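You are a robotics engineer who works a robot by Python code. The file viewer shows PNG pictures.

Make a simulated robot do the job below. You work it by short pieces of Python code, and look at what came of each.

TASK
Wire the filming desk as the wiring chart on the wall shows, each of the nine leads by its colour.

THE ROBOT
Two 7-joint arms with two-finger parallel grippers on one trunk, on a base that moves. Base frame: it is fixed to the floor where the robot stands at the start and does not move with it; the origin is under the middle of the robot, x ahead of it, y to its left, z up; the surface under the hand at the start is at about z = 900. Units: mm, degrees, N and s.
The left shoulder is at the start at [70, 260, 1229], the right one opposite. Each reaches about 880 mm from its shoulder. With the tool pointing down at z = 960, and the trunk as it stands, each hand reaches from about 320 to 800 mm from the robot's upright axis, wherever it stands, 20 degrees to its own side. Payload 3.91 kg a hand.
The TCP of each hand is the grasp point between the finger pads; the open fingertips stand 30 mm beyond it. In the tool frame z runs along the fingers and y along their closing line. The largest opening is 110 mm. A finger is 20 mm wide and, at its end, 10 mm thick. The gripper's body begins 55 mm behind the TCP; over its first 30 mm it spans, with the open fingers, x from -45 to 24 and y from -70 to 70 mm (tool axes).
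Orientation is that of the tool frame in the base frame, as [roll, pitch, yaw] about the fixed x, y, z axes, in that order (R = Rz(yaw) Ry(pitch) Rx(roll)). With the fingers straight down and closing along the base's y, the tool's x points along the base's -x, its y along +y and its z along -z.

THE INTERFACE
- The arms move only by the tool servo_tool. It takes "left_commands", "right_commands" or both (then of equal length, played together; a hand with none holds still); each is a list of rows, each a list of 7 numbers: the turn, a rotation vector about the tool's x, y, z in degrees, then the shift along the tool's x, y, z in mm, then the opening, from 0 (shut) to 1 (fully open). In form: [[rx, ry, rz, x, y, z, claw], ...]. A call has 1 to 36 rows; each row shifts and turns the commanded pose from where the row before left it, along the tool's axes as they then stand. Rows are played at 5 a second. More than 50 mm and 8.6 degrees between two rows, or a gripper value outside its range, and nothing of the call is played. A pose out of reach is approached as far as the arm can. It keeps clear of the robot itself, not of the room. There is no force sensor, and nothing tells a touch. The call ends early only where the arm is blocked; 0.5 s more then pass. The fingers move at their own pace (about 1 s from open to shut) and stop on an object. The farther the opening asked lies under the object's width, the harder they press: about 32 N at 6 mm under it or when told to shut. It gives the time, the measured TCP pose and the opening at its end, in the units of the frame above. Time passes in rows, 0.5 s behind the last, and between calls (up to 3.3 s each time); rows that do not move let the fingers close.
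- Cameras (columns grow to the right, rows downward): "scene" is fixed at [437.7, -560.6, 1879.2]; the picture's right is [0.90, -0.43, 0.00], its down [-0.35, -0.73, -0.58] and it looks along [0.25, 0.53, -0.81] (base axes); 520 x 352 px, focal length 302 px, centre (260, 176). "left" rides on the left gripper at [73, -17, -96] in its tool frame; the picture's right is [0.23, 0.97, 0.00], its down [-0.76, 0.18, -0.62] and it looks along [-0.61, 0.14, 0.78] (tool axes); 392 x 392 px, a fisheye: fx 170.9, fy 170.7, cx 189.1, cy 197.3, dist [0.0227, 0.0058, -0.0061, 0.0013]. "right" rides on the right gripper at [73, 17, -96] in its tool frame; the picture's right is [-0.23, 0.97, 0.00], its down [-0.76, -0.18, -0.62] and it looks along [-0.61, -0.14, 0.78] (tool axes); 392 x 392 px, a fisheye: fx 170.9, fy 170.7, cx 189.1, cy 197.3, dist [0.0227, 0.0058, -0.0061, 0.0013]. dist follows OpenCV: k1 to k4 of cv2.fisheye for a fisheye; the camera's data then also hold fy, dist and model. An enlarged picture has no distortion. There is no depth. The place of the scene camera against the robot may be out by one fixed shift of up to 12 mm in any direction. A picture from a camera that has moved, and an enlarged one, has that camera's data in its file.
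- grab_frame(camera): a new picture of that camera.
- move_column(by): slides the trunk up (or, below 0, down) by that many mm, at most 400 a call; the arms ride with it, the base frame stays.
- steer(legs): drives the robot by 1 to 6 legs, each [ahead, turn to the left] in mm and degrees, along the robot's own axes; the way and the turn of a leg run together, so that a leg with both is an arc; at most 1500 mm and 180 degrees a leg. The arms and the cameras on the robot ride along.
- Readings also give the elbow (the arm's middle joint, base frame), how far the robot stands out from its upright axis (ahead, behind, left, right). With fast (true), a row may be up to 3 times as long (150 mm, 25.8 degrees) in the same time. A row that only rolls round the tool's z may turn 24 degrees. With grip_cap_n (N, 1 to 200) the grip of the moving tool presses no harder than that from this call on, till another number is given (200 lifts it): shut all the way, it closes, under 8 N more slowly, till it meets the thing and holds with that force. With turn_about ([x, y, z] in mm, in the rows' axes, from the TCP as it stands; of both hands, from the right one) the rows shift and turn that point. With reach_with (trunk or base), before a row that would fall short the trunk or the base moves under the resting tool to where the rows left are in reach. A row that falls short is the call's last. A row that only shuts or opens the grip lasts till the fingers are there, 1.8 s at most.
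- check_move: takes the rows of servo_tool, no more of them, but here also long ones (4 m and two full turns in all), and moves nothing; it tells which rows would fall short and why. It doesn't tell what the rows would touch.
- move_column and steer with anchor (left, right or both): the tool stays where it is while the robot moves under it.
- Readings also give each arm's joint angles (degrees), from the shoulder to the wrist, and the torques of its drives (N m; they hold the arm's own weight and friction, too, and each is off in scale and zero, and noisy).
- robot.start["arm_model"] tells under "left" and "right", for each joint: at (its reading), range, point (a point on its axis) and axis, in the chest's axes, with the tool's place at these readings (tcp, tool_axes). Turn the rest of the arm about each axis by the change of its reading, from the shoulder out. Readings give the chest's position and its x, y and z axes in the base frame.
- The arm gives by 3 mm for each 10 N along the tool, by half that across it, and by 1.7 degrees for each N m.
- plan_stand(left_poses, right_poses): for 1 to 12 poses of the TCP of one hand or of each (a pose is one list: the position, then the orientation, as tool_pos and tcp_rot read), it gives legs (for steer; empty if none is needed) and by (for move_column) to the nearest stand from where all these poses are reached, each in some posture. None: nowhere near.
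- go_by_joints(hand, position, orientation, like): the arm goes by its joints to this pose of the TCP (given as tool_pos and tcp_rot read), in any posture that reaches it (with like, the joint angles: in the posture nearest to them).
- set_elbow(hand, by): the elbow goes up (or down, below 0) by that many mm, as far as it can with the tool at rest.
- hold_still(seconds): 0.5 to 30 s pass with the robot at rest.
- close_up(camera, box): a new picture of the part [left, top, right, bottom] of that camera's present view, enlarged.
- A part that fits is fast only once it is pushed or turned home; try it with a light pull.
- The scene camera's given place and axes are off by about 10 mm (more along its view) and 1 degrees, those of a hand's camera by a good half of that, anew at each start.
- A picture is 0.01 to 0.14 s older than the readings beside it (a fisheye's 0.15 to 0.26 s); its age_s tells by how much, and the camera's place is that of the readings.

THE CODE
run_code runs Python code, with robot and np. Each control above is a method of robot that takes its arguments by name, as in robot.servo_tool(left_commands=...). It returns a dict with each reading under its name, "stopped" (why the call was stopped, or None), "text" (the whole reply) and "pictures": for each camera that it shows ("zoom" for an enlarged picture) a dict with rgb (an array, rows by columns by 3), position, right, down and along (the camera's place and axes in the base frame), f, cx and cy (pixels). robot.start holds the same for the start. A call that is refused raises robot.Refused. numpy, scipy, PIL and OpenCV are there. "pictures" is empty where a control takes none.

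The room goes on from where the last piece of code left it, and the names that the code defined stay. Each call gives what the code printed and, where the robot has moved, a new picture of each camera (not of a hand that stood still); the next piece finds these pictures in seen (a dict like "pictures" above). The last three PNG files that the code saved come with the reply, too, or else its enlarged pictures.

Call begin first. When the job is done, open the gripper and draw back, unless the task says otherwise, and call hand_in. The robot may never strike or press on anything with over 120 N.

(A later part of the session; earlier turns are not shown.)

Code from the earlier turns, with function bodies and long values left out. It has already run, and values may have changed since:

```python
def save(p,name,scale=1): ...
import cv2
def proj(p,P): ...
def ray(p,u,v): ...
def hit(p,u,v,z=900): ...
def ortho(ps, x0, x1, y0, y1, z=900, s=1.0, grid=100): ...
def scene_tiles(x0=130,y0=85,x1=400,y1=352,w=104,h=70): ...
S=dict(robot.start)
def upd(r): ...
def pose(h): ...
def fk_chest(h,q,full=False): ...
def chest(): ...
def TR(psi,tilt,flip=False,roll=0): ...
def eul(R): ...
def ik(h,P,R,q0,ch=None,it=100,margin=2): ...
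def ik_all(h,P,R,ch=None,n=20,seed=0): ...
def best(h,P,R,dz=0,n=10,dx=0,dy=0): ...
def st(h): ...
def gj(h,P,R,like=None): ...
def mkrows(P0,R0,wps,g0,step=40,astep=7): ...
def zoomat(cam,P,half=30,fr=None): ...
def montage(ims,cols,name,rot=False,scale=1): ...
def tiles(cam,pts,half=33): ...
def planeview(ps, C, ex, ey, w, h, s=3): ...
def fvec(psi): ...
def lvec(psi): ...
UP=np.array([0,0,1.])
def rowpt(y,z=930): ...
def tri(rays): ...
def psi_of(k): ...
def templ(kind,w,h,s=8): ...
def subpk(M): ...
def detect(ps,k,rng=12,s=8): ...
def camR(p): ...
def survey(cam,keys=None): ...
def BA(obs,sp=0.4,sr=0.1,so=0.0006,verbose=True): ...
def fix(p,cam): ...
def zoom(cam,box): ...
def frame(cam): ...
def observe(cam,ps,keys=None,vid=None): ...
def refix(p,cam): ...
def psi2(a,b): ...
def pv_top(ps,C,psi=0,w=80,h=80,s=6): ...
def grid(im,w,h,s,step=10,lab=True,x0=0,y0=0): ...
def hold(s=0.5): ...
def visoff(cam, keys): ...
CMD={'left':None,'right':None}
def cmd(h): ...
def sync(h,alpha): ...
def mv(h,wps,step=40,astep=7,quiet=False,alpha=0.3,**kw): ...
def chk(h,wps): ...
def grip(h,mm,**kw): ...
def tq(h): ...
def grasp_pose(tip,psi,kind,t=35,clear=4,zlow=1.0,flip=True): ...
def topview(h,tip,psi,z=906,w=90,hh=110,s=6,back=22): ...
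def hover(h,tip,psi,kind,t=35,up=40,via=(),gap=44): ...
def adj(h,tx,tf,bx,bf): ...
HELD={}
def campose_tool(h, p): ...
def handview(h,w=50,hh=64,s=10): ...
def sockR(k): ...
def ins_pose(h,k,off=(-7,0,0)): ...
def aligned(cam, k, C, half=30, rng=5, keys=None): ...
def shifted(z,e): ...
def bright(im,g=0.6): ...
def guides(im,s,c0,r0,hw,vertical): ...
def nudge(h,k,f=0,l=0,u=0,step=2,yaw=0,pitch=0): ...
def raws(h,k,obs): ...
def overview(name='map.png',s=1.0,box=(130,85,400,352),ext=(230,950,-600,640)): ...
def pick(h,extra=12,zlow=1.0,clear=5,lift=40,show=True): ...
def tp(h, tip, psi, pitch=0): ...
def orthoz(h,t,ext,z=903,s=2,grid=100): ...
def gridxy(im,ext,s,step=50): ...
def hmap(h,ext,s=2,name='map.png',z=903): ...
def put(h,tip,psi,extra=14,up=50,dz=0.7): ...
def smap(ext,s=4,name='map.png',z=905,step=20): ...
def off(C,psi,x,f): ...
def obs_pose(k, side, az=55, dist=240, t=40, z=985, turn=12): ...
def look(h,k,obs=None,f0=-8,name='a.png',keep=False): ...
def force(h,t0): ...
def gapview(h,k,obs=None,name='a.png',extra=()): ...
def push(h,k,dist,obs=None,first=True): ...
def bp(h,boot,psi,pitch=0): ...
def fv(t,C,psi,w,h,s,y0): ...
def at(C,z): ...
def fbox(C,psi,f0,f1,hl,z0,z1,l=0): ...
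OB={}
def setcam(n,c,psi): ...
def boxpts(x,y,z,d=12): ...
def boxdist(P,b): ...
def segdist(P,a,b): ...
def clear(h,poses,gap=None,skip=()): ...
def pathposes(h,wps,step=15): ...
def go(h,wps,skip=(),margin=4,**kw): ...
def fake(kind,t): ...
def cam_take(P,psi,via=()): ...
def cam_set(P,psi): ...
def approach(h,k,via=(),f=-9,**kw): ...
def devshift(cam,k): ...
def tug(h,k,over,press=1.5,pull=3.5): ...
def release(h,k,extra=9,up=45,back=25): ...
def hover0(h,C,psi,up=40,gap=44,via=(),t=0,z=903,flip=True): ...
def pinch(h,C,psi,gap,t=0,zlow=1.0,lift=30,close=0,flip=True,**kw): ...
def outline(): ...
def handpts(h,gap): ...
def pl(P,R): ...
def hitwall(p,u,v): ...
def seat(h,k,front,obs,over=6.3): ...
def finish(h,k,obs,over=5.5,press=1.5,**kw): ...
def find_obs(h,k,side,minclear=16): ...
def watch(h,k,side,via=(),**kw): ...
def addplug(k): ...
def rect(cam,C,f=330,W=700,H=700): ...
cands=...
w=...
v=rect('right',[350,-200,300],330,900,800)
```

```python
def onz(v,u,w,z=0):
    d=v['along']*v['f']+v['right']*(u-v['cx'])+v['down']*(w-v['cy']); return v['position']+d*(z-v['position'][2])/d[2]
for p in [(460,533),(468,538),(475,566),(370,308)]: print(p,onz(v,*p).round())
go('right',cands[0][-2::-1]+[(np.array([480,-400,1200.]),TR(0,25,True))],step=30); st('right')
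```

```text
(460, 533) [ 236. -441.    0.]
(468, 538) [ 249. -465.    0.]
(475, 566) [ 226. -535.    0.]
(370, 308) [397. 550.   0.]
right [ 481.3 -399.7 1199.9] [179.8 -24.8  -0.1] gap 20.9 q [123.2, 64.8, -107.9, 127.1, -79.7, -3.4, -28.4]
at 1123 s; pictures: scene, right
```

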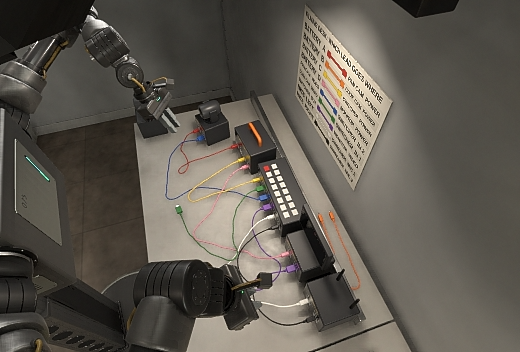

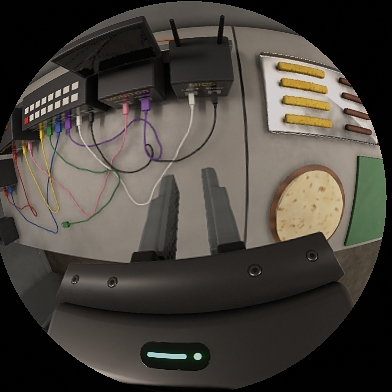

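```python
go('left',[(np.array([430,70,1250.]),TR(-55,25,True))]); go('right',[(np.array([440,-380,1280.]),TR(0,25,True))]); hold()
print(S['left_elbow'],S['right_elbow'])
t0=S['time']
r=upd(robot.steer(legs=[[0,-11],[130,0]])); CMD['left']=CMD['right']=None
print(r['text'][:1200]); print(S['time']-t0)
```

```text
[370.9, 399.1, 1517.0] [192.3, -574.7, 1500.4]
time: 1128.9
left_tool_pos: [561.1, -34.5, 1251.3]
left_tcp_rot: [179.9, -25.3, -66.1]
left_finger_gap: 16.6
left_joint angles: [121.7, 26.3, -94.0, 130.4, -62.7, 7.9, -34.4]
left_joint torques: [19.21, 2.33, 8.0, -4.6, 0.29, -0.58, 0.05]
left_elbow: [567.1, 299.5, 1516.8]
right_tool_pos: [486.7, -479.7, 1282.8]
right_tcp_rot: [-180.0, -25.2, -10.7]
right_finger_gap: 20.9
right_joint angles: [147.7, 60.6, -118.9, 133.5, -79.5, 11.3, -20.0]
right_joint torques: [14.73, -7.12, 4.14, -2.77, 0.25, -0.51, 0.01]
right_elbow: [212.8, -626.0, 1501.0]
trunk travel left (down, up): [-841.0, 99.0]
robot x, y, heading: [125.6, -22.3, -10.9]
stands out: [480.0, 284.0, 463.0, 650.0]
chest position: [125.4, -25.3, 1331.7]
chest axes: [[0.9825, -0.1862, 0.0011], [0.1862, 0.9825, 0.0002], [-0.0011, 0.0, 1.0]]
2.7000000000000455
at 1129 s; pictures: scene, right, left
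```

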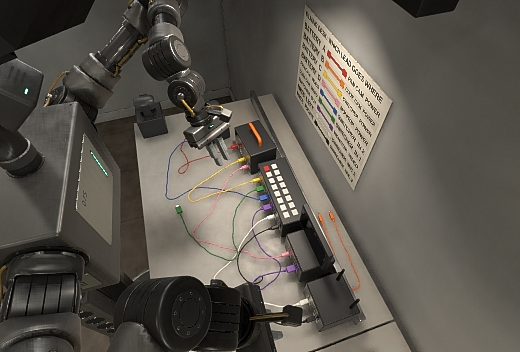

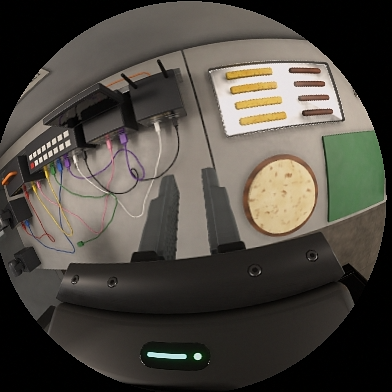

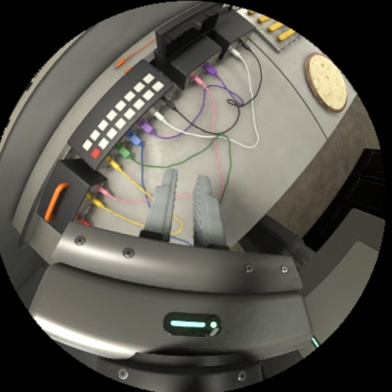

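```python
t0=S['time']
r=upd(robot.steer(legs=[[120,0],[0,5]])); CMD['left']=CMD['right']=None; hold()
print(r['stopped'],S['time']-t0,S['robot x, y, heading'],S['chest position']); st('left'); st('right'); print(S['left_elbow'],S['right_elbow'])
hmap('right',(640,960,-620,-100),2.6,z=903)
```

```text
None 2.8999999999998636 [240.7, -45.6, -6.1] [245.4, -45.2, 1331.0]
left [ 678.6  -19.4 1250.9] [179.8 -25.2 -61.1] gap 16.6 q [121.7, 26.3, -94.0, 130.5, -62.7, 7.9, -34.3]
right [ 644.6 -468.7 1281.8] [180.  -25.   -5.8] gap 20.9 q [147.6, 60.6, -118.8, 133.5, -79.5, 11.3, -20.0]
[653.9, 314.8, 1515.6] [379.4, -639.3, 1502.0]
at 1132 s; pictures: scene, right, left, map.png
```

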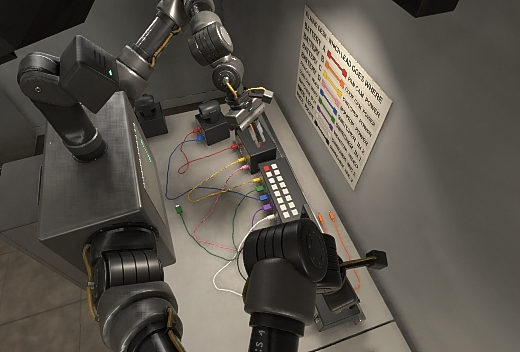

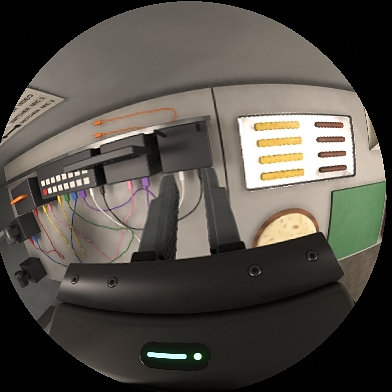

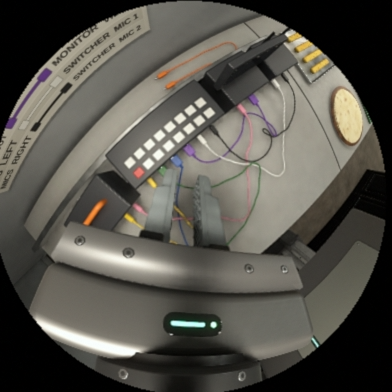

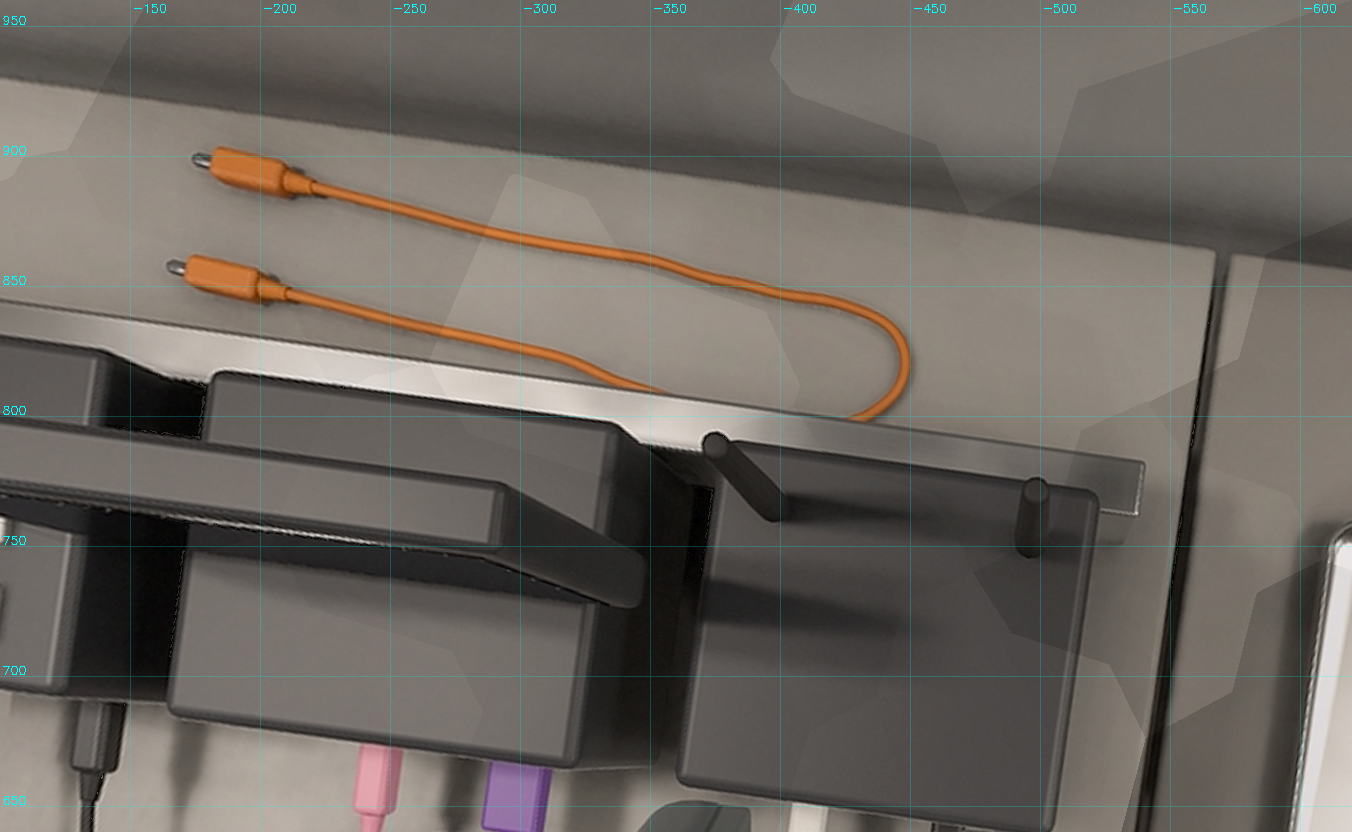

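```python
zl=zoomat('left',[940,-110,1200],40); zr=zoomat('right',[940,-110,1200],30)
montage([bright(zl['rgb']),bright(zr['rgb'])],2,'a.png',scale=2)
```

```text
at 1132 s; pictures: a.png
```

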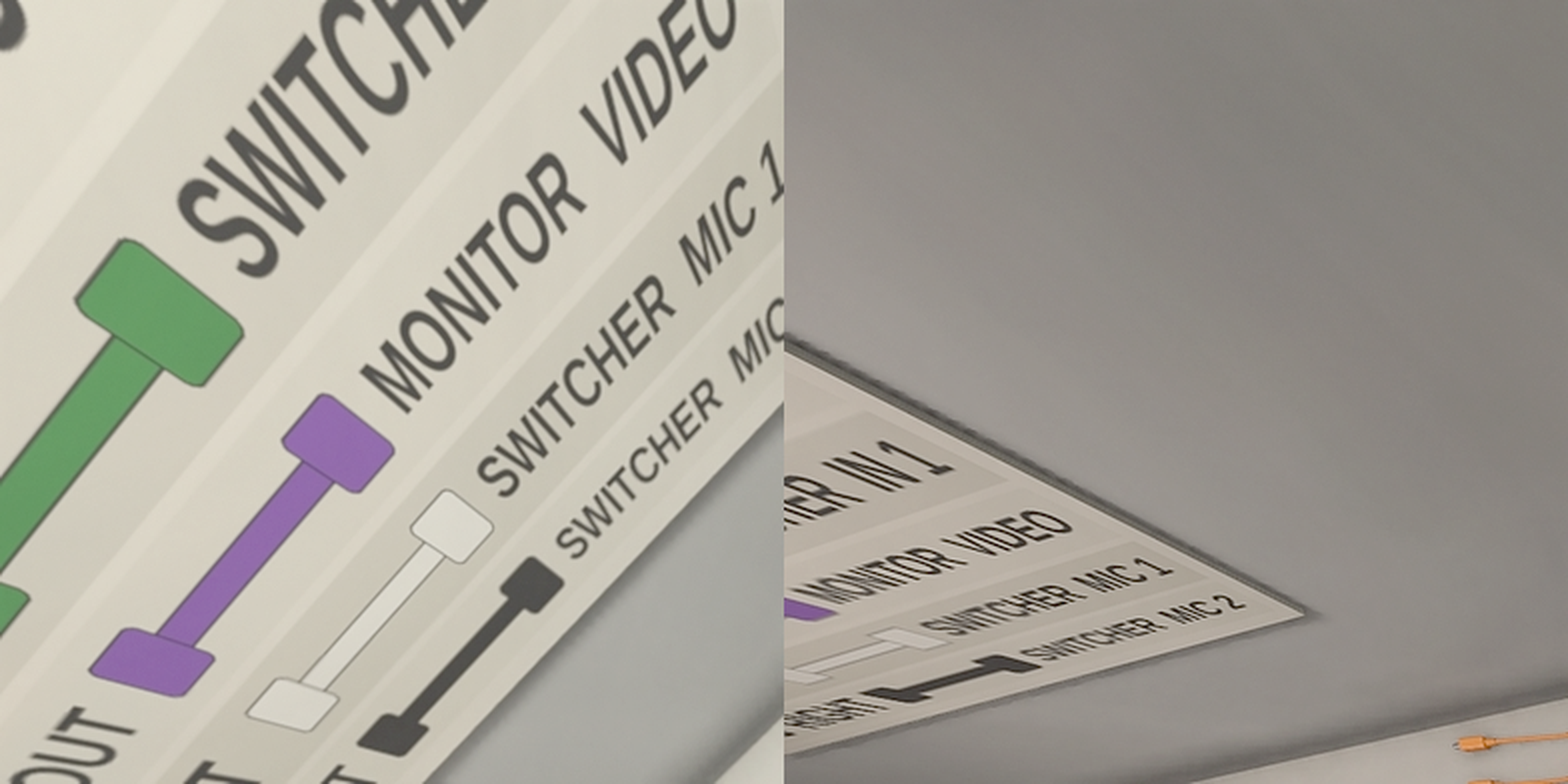

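```python
def ray(v,u,w): return v['position'],v['along']*v['f']+v['right']*(u-v['cx'])+v['down']*(w-v['cy'])
for a,b in [((532,585),(1009-784,664)),((393,735),(898-784,695)),((451,526),(897-784,638))]:
    X,res=tri([ray(zl,a[0]/2,a[1]/2),ray(zr,b[0]/2,b[1]/2)]); print(X.round(1),res.round(1),'wall model x',956.6+0.128*X[1]+0.4)
h='right'
go(h,[(np.array([700,-480,1250.]),TR(40,10,True)),(np.array([790,-440,1200.]),TR(83,0,True),38/110)],step=25); hold(); st(h); print(S['right_elbow'])
hmap(h,(720,930,-560,-280),4,z=902)
```

```text
[ 958.6  -15.2 1089.7] [0.4 0.4] wall model x 955.0538653305183
[ 973.1   84.3 1089.2] [0.3 0.3] wall model x 967.7854638271531
[ 955.9  -15.5 1129.1] [1.4 1.4] wall model x 955.0100913082385
right [ 788.4 -441.4 1199.8] [-179.9    0.1   83.1] gap 38.1 q [125.6, 30.5, -132.9, 86.0, -69.4, 31.6, -129.2]
[556.0, -510.8, 1508.4]
at 1136 s; pictures: scene, right, map.png
```

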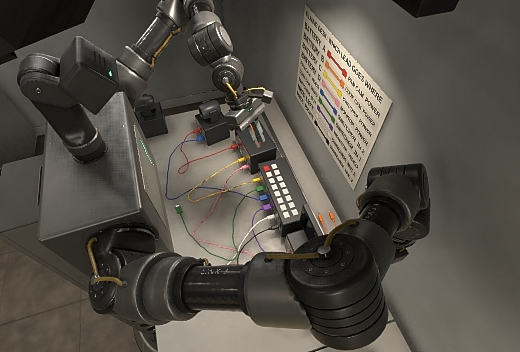

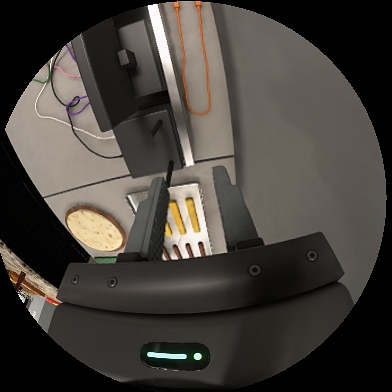

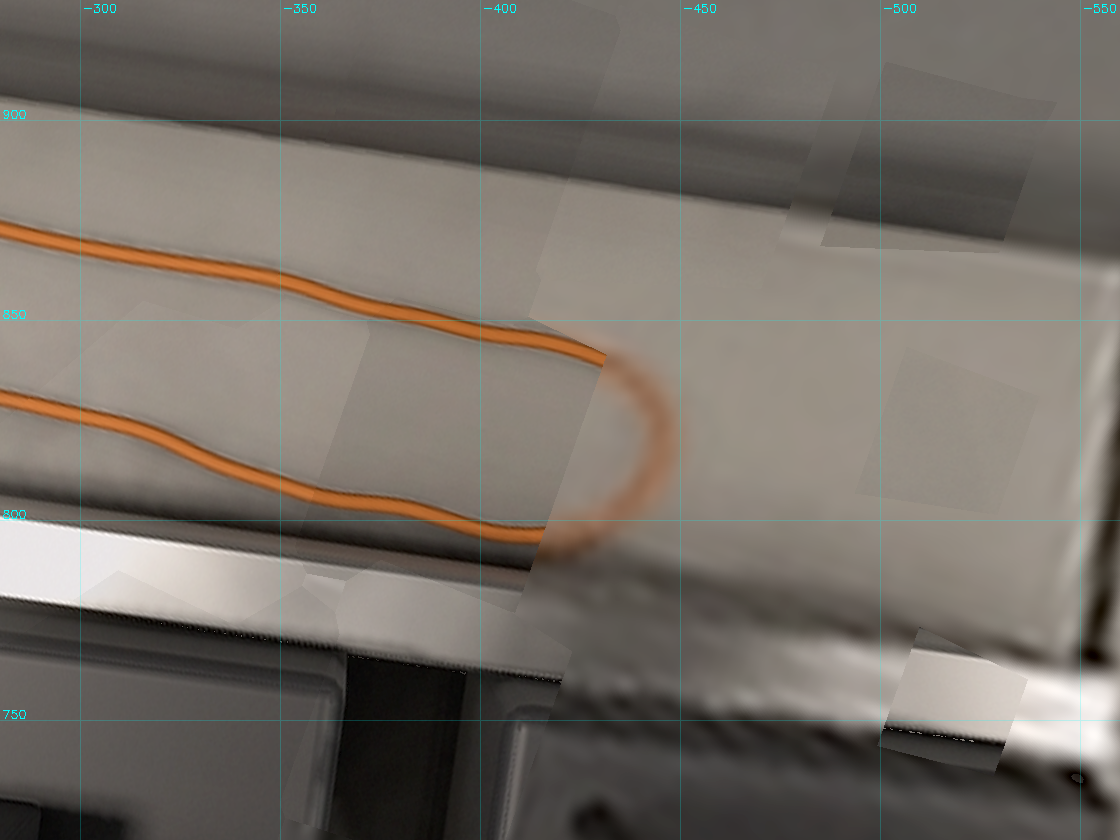

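```python
OB['wall']=(OB['wall'][0]+fvec(-7.3)[:2]*3,)+OB['wall'][1:]
go('left',[(np.array([800,-10,1230.]),TR(-90,50,True)),(np.array([850,-40,1230.]),TR(-97,75,True))],step=25); hold(); st('left'); print(S['left_elbow'])
def wallview(cam,C,w=300,hh=520,s=1.6):
    # vertical plane square to the wall through C; right = away from the wall
    n=fvec(-7.3); t=tiles(cam,[np.array(C,float)+UP*dz+n*dx for dz in np.arange(-hh/2,hh/2+1,70) for dx in(-90,0,90)],35)
    im=planeview([frame(cam)],C,-n,UP,w,hh,s); im2=planeview(t,C,-n,UP,w,hh,s); m=im2.sum(2)>0; im[m]=im2[m]
    im=bright(im).copy(); d=(np.array([959.6,0,0])-np.array(C))@n
    for k in range(0,200,20):
        x=int((w/2-d+k)*s); cv2.line(im,(x,0),(x,im.shape[0]),(255,0,0) if k==0 else (0,255,255),1); cv2.putText(im,str(k),(x+2,12),0,0.4,(0,255,255),1)
    return im
P,R=cmd('right'); save(wallview('left',P+UP*130),'a.png')
```

```text
left [ 850.7  -39.  1229.1] [179.5 -74.9 -96.6] gap 16.6 q [86.1, 37.5, -87.7, 87.4, -21.9, 38.6, -106.5]
[677.6, 377.4, 1310.1]
at 1139 s; pictures: scene, left, a.png
```

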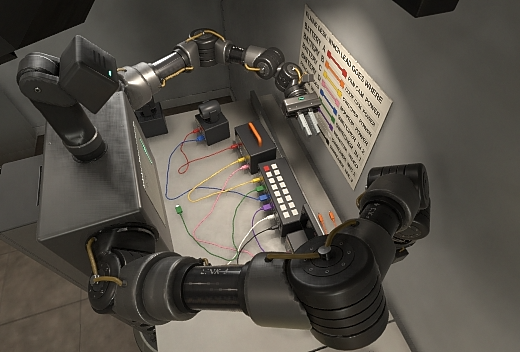

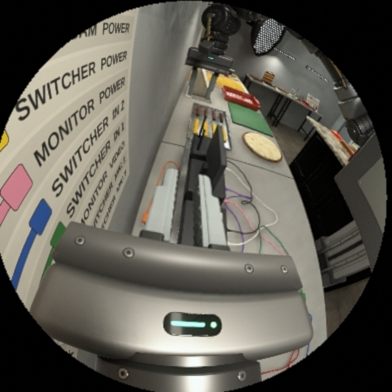

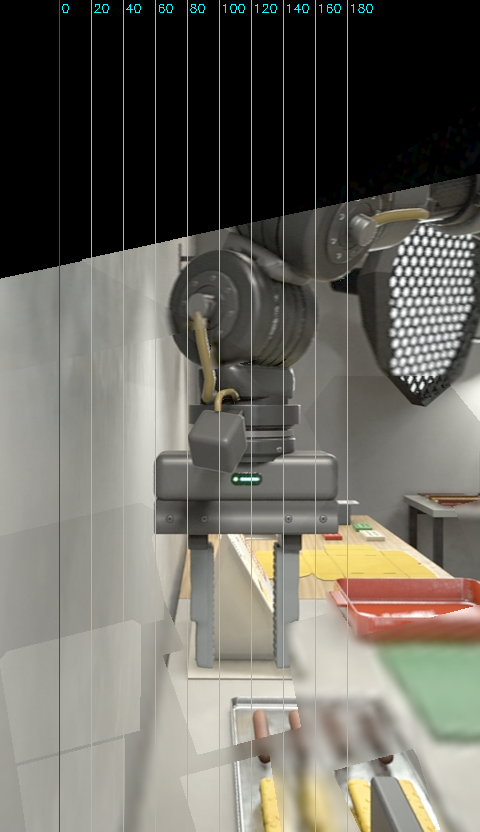

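```python
h='right'; R=TR(83,0,True); Pq=np.array([835.5,-411,930.7])
go(h,[(np.array([825,-415,1120.]),R),(Pq+UP*90,R)],step=20); hold()
go(h,[(Pq+UP*35,R)],step=10); hold(); st(h); print(S['right_elbow'])
a=wallview('left',Pq+UP*165,300,420,1.6); b=topview(h,Pq[:2],83,902,w=120,hh=110,s=5,back=0)
montage([a,b],2,'a.png')
```

```text
near [(6.3, 'wrist', 'wall', 13), (13.1, 'body', 'wall', 13)]
near [(6.3, 'wrist', 'wall', 3), (12.5, 'finger', 'rail', 3)]
right [ 835.2 -411.   965.1] [-179.9    0.1   83.1] gap 38.1 q [93.8, 23.5, -126.8, 67.1, -58.1, 16.2, -131.9]
[627.2, -476.0, 1336.9]
at 1144 s; pictures: scene, right, a.png
```

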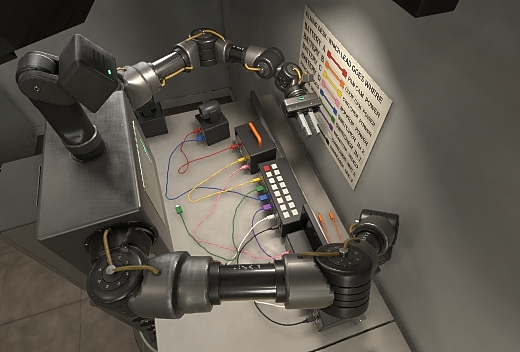

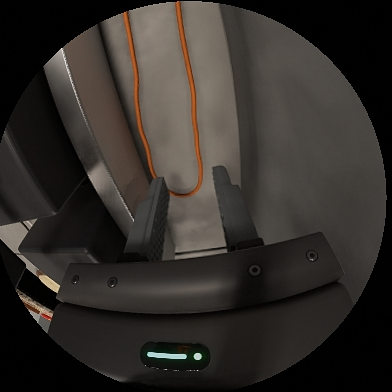

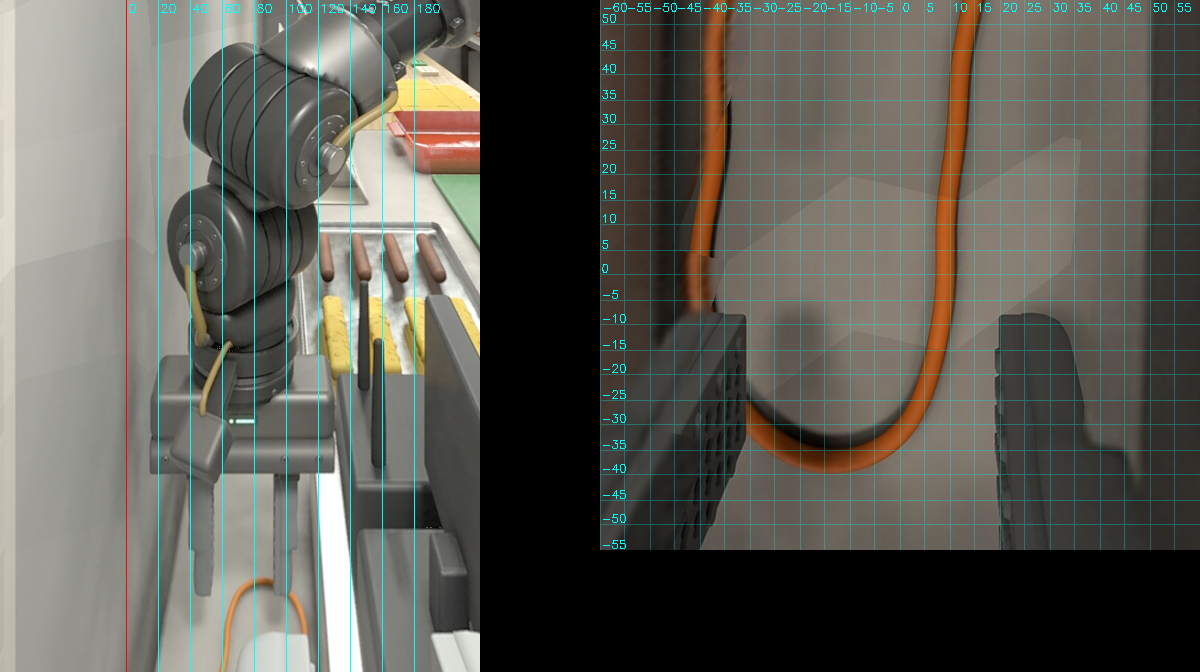

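```python
h='right'; Pq=np.array([836.5,-412,930.7])
grip(h,32)
go(h,[(Pq+UP*8,R,None,8),(Pq,R,None,3)],alpha=0); hold(); print('err',pose(h)[0]-Pq)
print('gap',grip(h,0)); hold()
go(h,[(Pq+UP*90,R,None,12),(np.array([822,-415,1110.]),R,None,18)]); hold(); print('gap',S['right_finger_gap'])
save(bright(zoomat('left',[850,-330,980],60)['rgb']),'a.png',2)
```

```text
near [(5.2, 'wrist', 'wall', 1), (11.8, 'finger', 'rail', 1)]
err [-0.1  0.3 -0.9]
gap 2.6
near [(5.2, 'wrist', 'wall', 0), (12.0, 'body', 'wall', 0)]
gap 2.7
at 1152 s; pictures: scene, right, a.png
```

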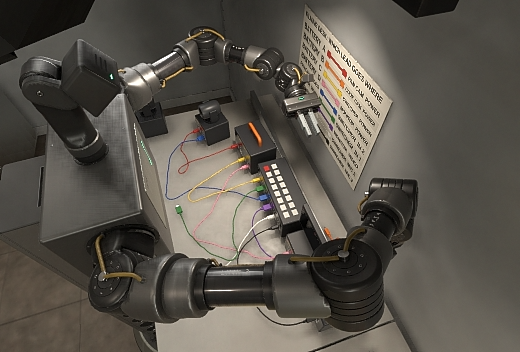

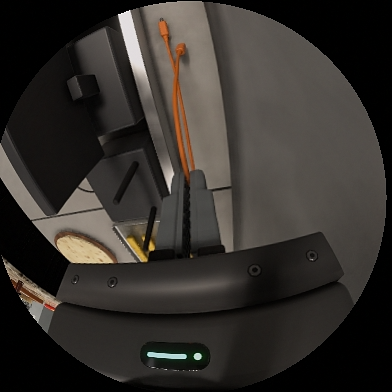

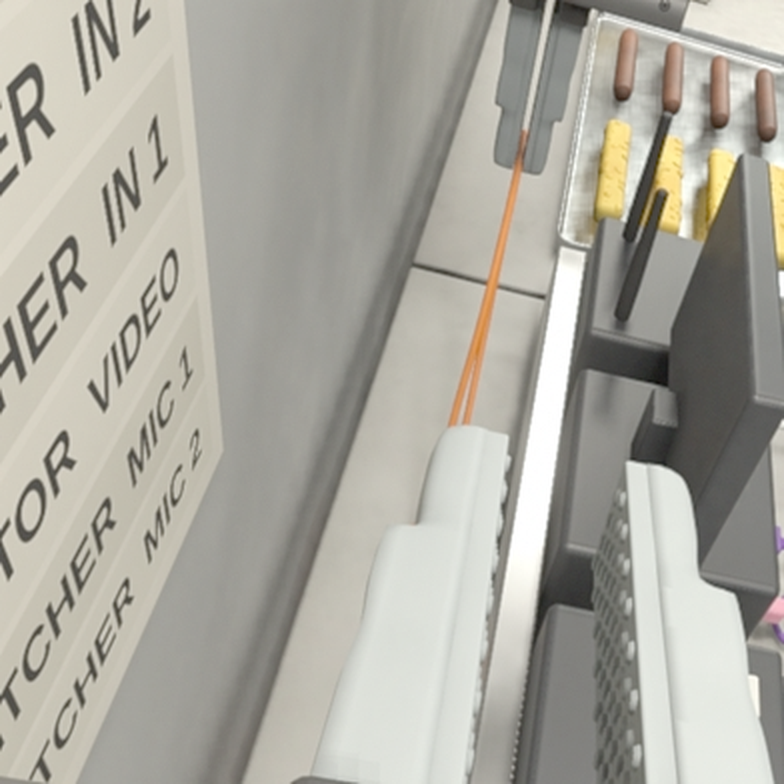

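```python
h='right'
w=[(np.array([818,-425,1200.]),TR(83,10,True)),(np.array([812,-445,1290.]),TR(75,35,True)),(np.array([800,-455,1380.]),TR(50,55,True)),(np.array([785,-460,1470.]),TR(25,65,True))]
print(chk(h,w))
go(h,w[:2],step=18); hold(); print(S['right_elbow'])
a=zoomat('left',[830,-420,1080],75)
go(h,w[2:],step=18); hold(1.5); st(h); print(S['right_elbow'])
b=zoomat('left',[830,-420,1200],75); montage([bright(a['rgb']),bright(b['rgb'])],2,'a.png',scale=1.7)
```

```text
every row is in reach
[513.5, -582.3, 1473.9]
right [ 785.2 -460.8 1470.6] [-179.2  -65.2   24.1] gap 2.6 q [129.2, 65.1, -87.5, 103.1, -58.3, 9.6, -68.3]
[396.6, -655.1, 1442.3]
at 1160 s; pictures: scene, right, a.png
```

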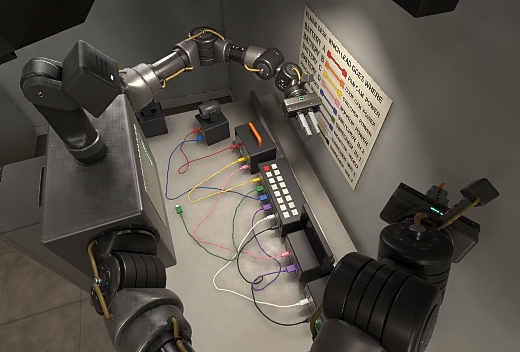

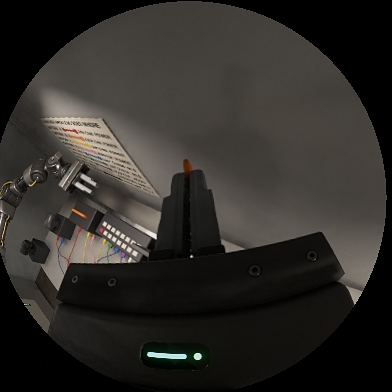

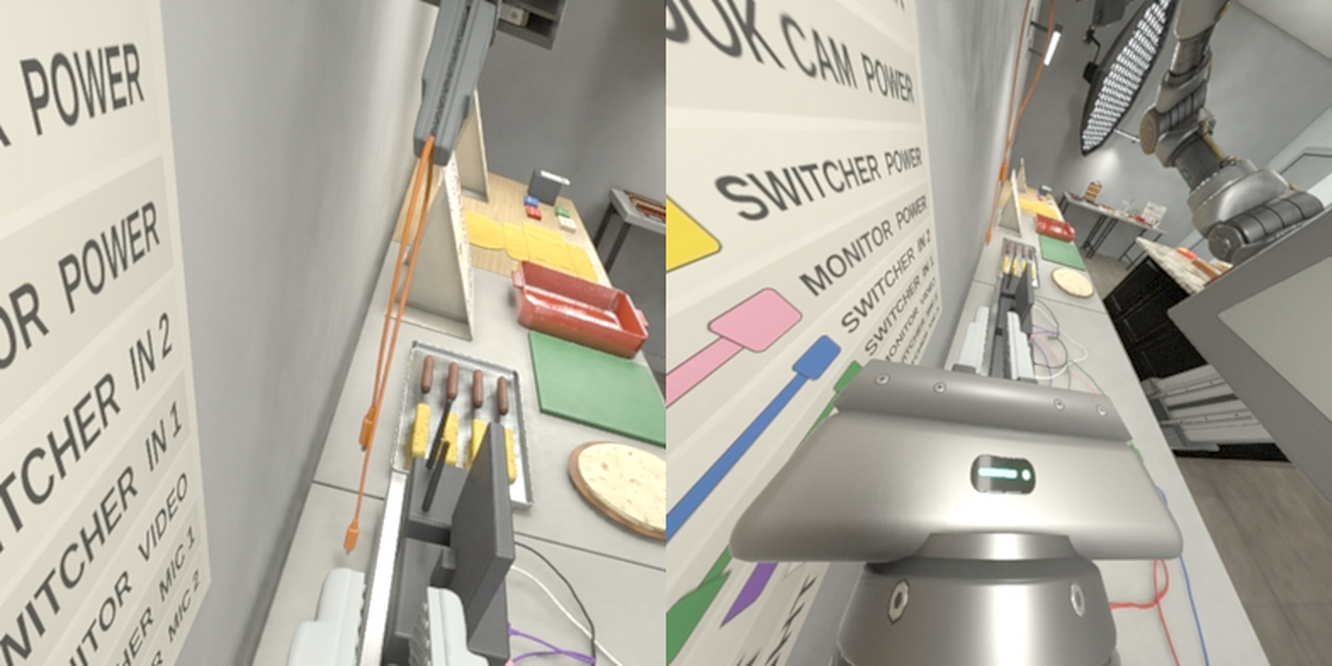

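```python
go('left',[(np.array([790,-10,1240.]),TR(-85,50,True)),(np.array([690,0,1230.]),TR(-60,25,True))],step=30)
go('right',[(np.array([760,-490,1475.]),TR(20,65,True))],step=10); hold(1.0); print(S['left_elbow'],S['right_elbow'])
r=upd(robot.steer(legs=[[-245,0]])); CMD['left']=CMD['right']=None; hold(1.0); print(r['stopped'],S['robot x, y, heading'])
r=upd(robot.steer(legs=[[0,6]])); hold(1.5); print(r['stopped'],S['robot x, y, heading'],S['chest position']); st('left'); st('right'); print(S['left_elbow'],S['right_elbow'])
```

```text
[652.4, 331.5, 1500.8] [374.4, -661.9, 1440.6]
None [0.9, -21.4, -5.4]
None [2.4, -23.2, 0.5] [1.5, -21.7, 1329.9]
left [ 441.    70.2 1231.6] [179.9 -25.1 -53.8] gap 16.6 q [120.9, 29.1, -97.9, 131.1, -61.0, 5.4, -36.9]
right [ 563.2 -409.4 1473.9] [179.8 -65.1  26.2] gap 2.6 q [131.4, 69.2, -86.5, 106.4, -62.9, 7.1, -66.6]
[367.6, 399.3, 1503.1] [196.2, -624.0, 1439.0]
at 1172 s; pictures: scene, right, left
```

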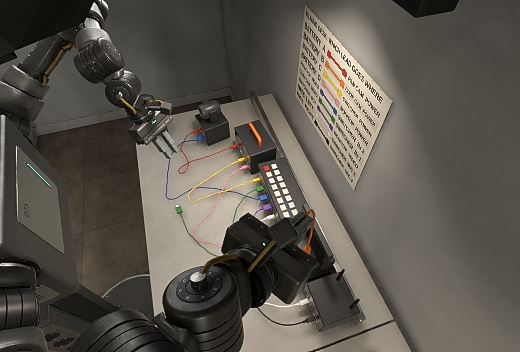

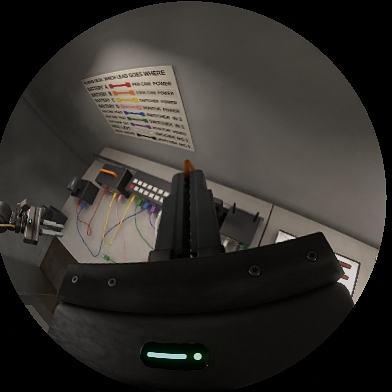

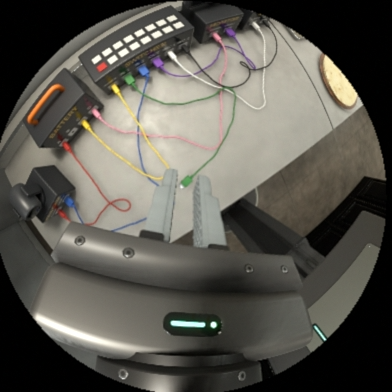

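```python
go('left',[(np.array([480,280,1200.]),TR(-30,25,True))],step=30); print(S['left_elbow'])
h='right'
for y0,t in[(-50,50),(-100,50),(-50,35),(-100,35)]:
    w=[(np.array([480,-330,1400.]),TR(50,55,True)),(np.array([400,-150,1330.]),TR(80,t,True)),(np.array([328,y0,1310.]),TR(88,t,True)),(np.array([328,y0,1272.]),TR(88,t,True)),(np.array([365,y0-70,1175.]),TR(88,t-10,True)),(np.array([360,y0-170,1060.]),TR(88,15,True)),(np.array([350,y0-280,934.]),TR(88,0,True))]
    print(y0,t,chk(h,w)[:200])
```

```text
[268.3, 548.0, 1434.7]
-50 50 right hand would fall short: row 6, 7 (row 6: joint 4 at its end (1 is at the shoulder); short by 19.0 mm and 0.0 degrees; another posture of the arm reaches the last pose; with reach_with the robot l
-100 50 right hand would fall short: row 5, 6, 7 (row 5: joint 4 at its end (1 is at the shoulder); short by 19.0 mm and 2.0 degrees; another posture of the arm reaches the last pose; with reach_with the robo
-50 35 every row is in reach
-100 35 every row is in reach
at 1176 s; pictures: scene, left
```

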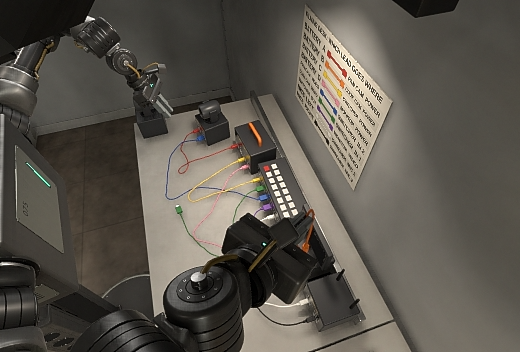

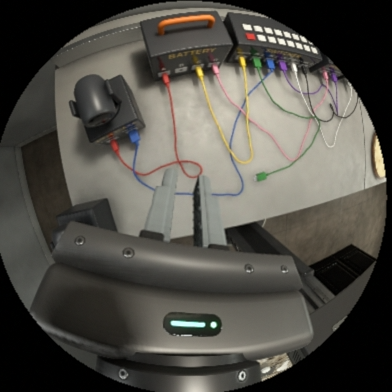

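```python
h='right'; y0=-50; t=35
w=[(np.array([480,-330,1400.]),TR(50,55,True)),(np.array([400,-150,1340.]),TR(80,t,True)),(np.array([328,y0,1320.]),TR(88,t,True)),(np.array([328,y0,1272.]),TR(88,t,True)),(np.array([365,y0-70,1175.]),TR(88,t-10,True)),(np.array([360,y0-170,1060.]),TR(88,15,True)),(np.array([350,y0-270,934.]),TR(88,0,True))]
go(h,w[:3],step=20); hold(3); st(h)
a=zoom('scene',[110,150,260,290]); save(bright(a['rgb']),'a.png',2)
```

```text
right [ 328.6  -50.1 1319. ] [-179.9  -34.7   87.8] gap 2.6 q [124.6, 29.9, -82.0, 137.9, -49.6, 18.7, -48.2]
at 1184 s; pictures: scene, right, a.png
```

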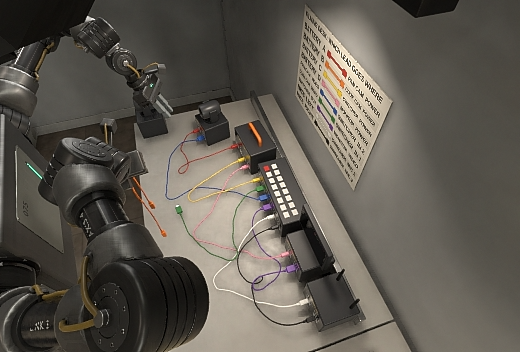

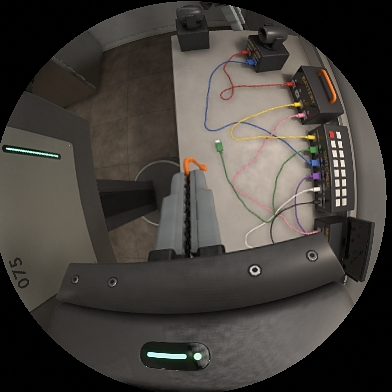

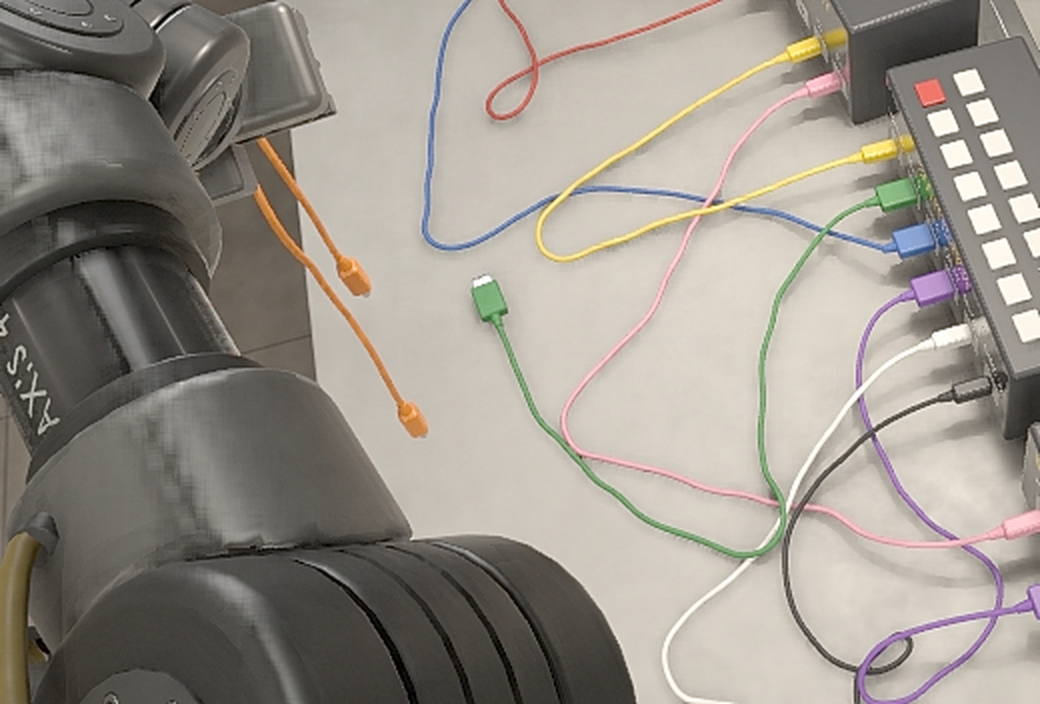

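```python
h='right'
go(h,w[3:6]+[(np.array([350,-312,950.]),TR(88,0,True)),(np.array([350,-314,934.]),TR(88,0,True),None,6)],step=15); hold()
grip(h,24); hold()
go(h,[(np.array([350,-314,960.]),TR(88,0,True),None,10),(np.array([370,-230,1090.]),TR(88,20,True))]); hold()
hmap(h,(240,520,-400,150),2.5)
```

```text
at 1197 s; pictures: scene, right, map.png
```

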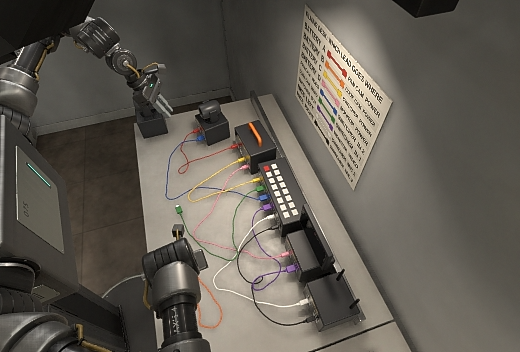

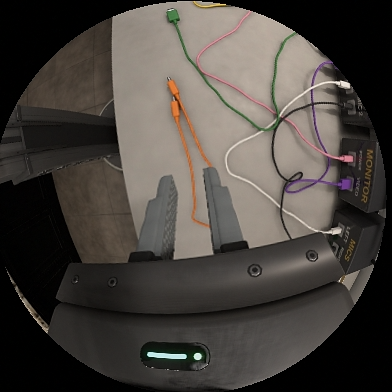

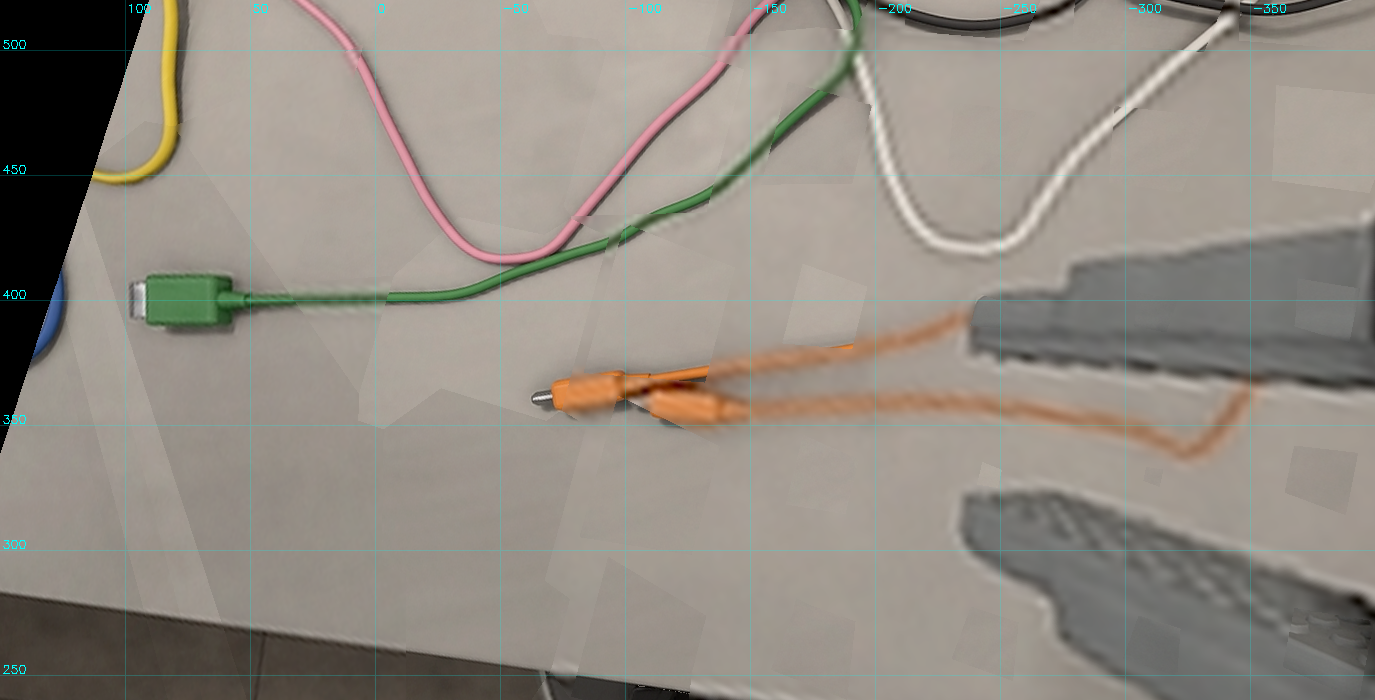

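```python
go('right',[(np.array([430,-350,1160.]),TR(40,20,True)),(np.array([440,-500,1200.]),TR(-10,15,True))])
R=TR(97,35,True); Pg,_=grasp_pose([361,-63],97,'dc')
w=[(np.array([470,150,1120.]),TR(20,20,True)),(np.array([420,0,1070.]),TR(70,25,True)),(Pg+UP*40,R),(Pg,R)]
print(chk('left',w))
w2=[(np.array([420,-250,1070.]),TR(70,25,True)),(Pg+UP*40,R),(Pg,R)]
HELD['right']=fake('dc',35)
print(chk('right',w2+[(Pg+UP*80,R),bp('right',[500,100,1050],30),ins_pose('right','bB',(-28,0,6)),ins_pose('right','bB',(15,0,0))])); HELD.pop('right')
```

```text
left hand would fall short: row 7, 8, 9 (row 7: joint 2, 5 at its end (1 is at the shoulder); short by 37.0 mm and 7.0 degrees; no clear posture reaches the last pose from here; it does with the tool turned by [-30.0, -4.0, 0.0] degrees about the base axes; with reach_with the robot looks for a place from which the rows are in reach)
right hand would fall short: row 13, 14 (row 13: the arm would meet the robot's body; short by 70.0 mm and 11.0 degrees; no clear posture reaches the last pose from here; with reach_with the robot looks for a place from which the rows are in reach)
at 1201 s; pictures: scene, right
```

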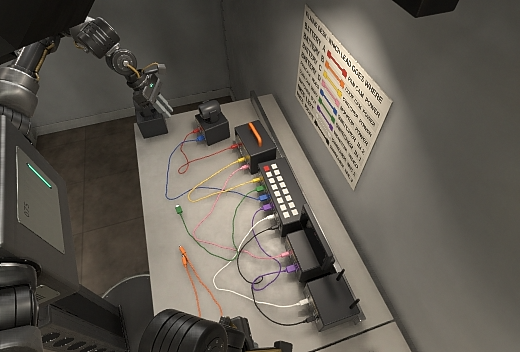

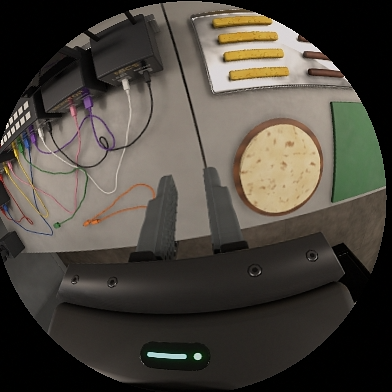

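```python
hover0('left',[363,-86],97,gap=44,via=[(np.array([470,150,1120.]),TR(20,10,True)),(np.array([420,0,1060.]),TR(70,0,True))],z=906); st('left')
```

```text
left [362.2 -85.8 971.3] [-179.8   -0.2   96.7] gap 43.5 q [91.5, -14.2, -111.2, 101.3, -68.6, -2.5, 121.2]
at 1206 s; pictures: scene, left, top.png
```

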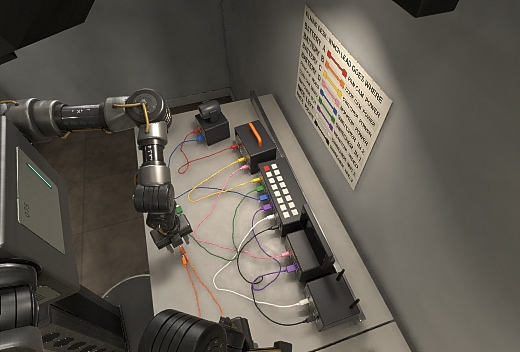

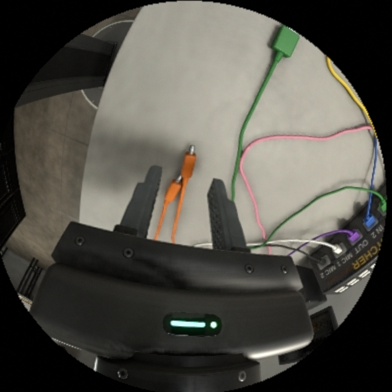

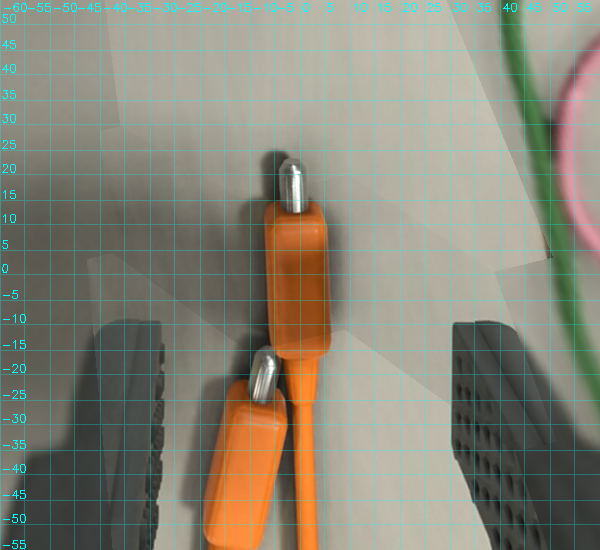

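```python
h='left'
pinch(h,off([363,-86],97,-0.7,2),99,24,lift=50)
R=TR(25,0,True)
go(h,[(np.array([400,-30,1080.]),TR(85,0,True)),(np.array([500,120,1080.]),TR(50,0,True)),(np.array([560,190,990.]),R),(np.array([570,197,945.]),R,None,12),(np.array([570,197,931.5]),R,None,4)],step=22); hold()
grip(h,26); hold()
go(h,[(np.array([570,197,955.]),R,None,8),(np.array([520,170,1050.]),TR(25,20,True),44/110)]); hold()
hmap(h,(420,740,40,340),3,z=905)
```

```text
gap 10.9
at 1222 s; pictures: scene, left, map.png
```

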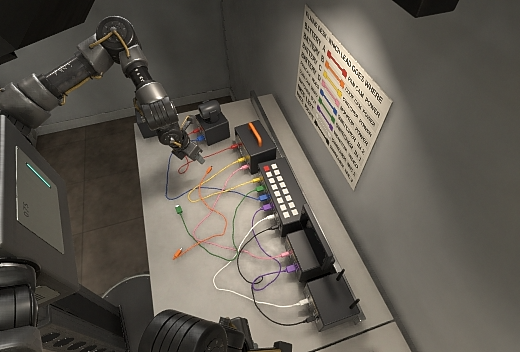

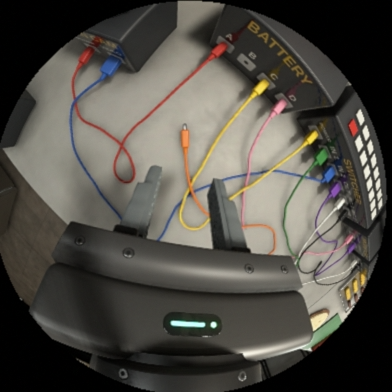

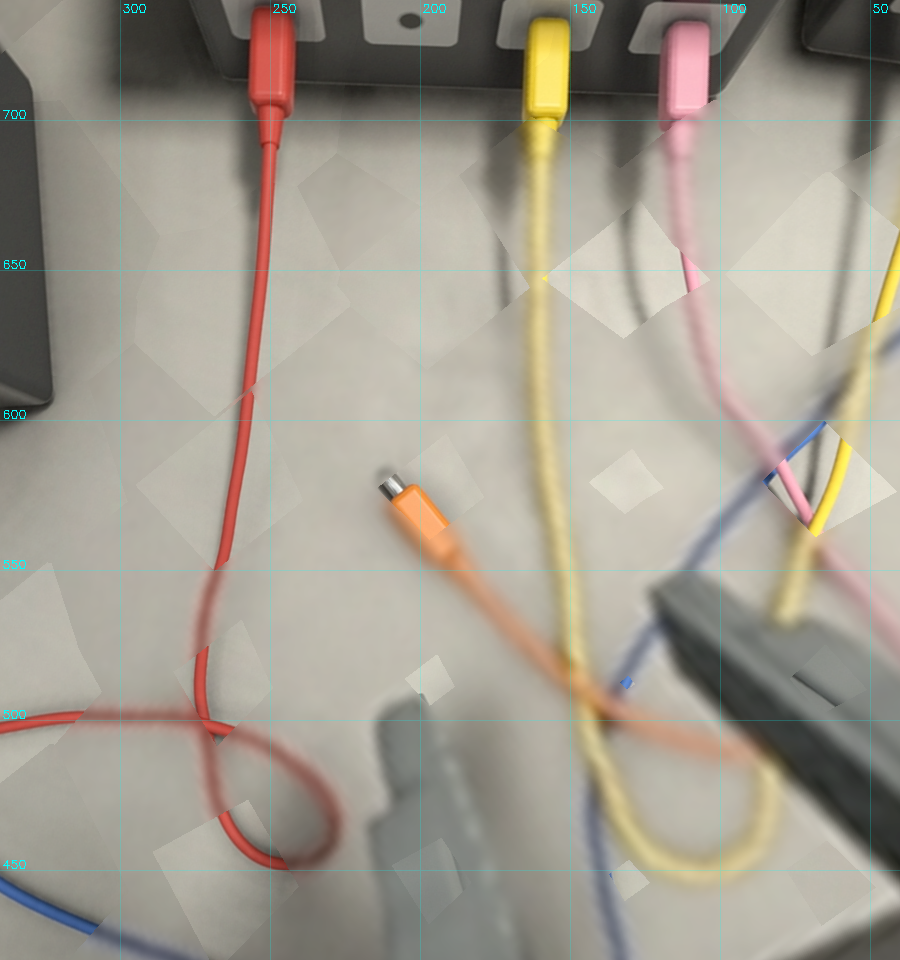

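```python
hover('left',[583,213],38,'dc')
```

```text
at 1224 s; pictures: scene, left, top.png
```

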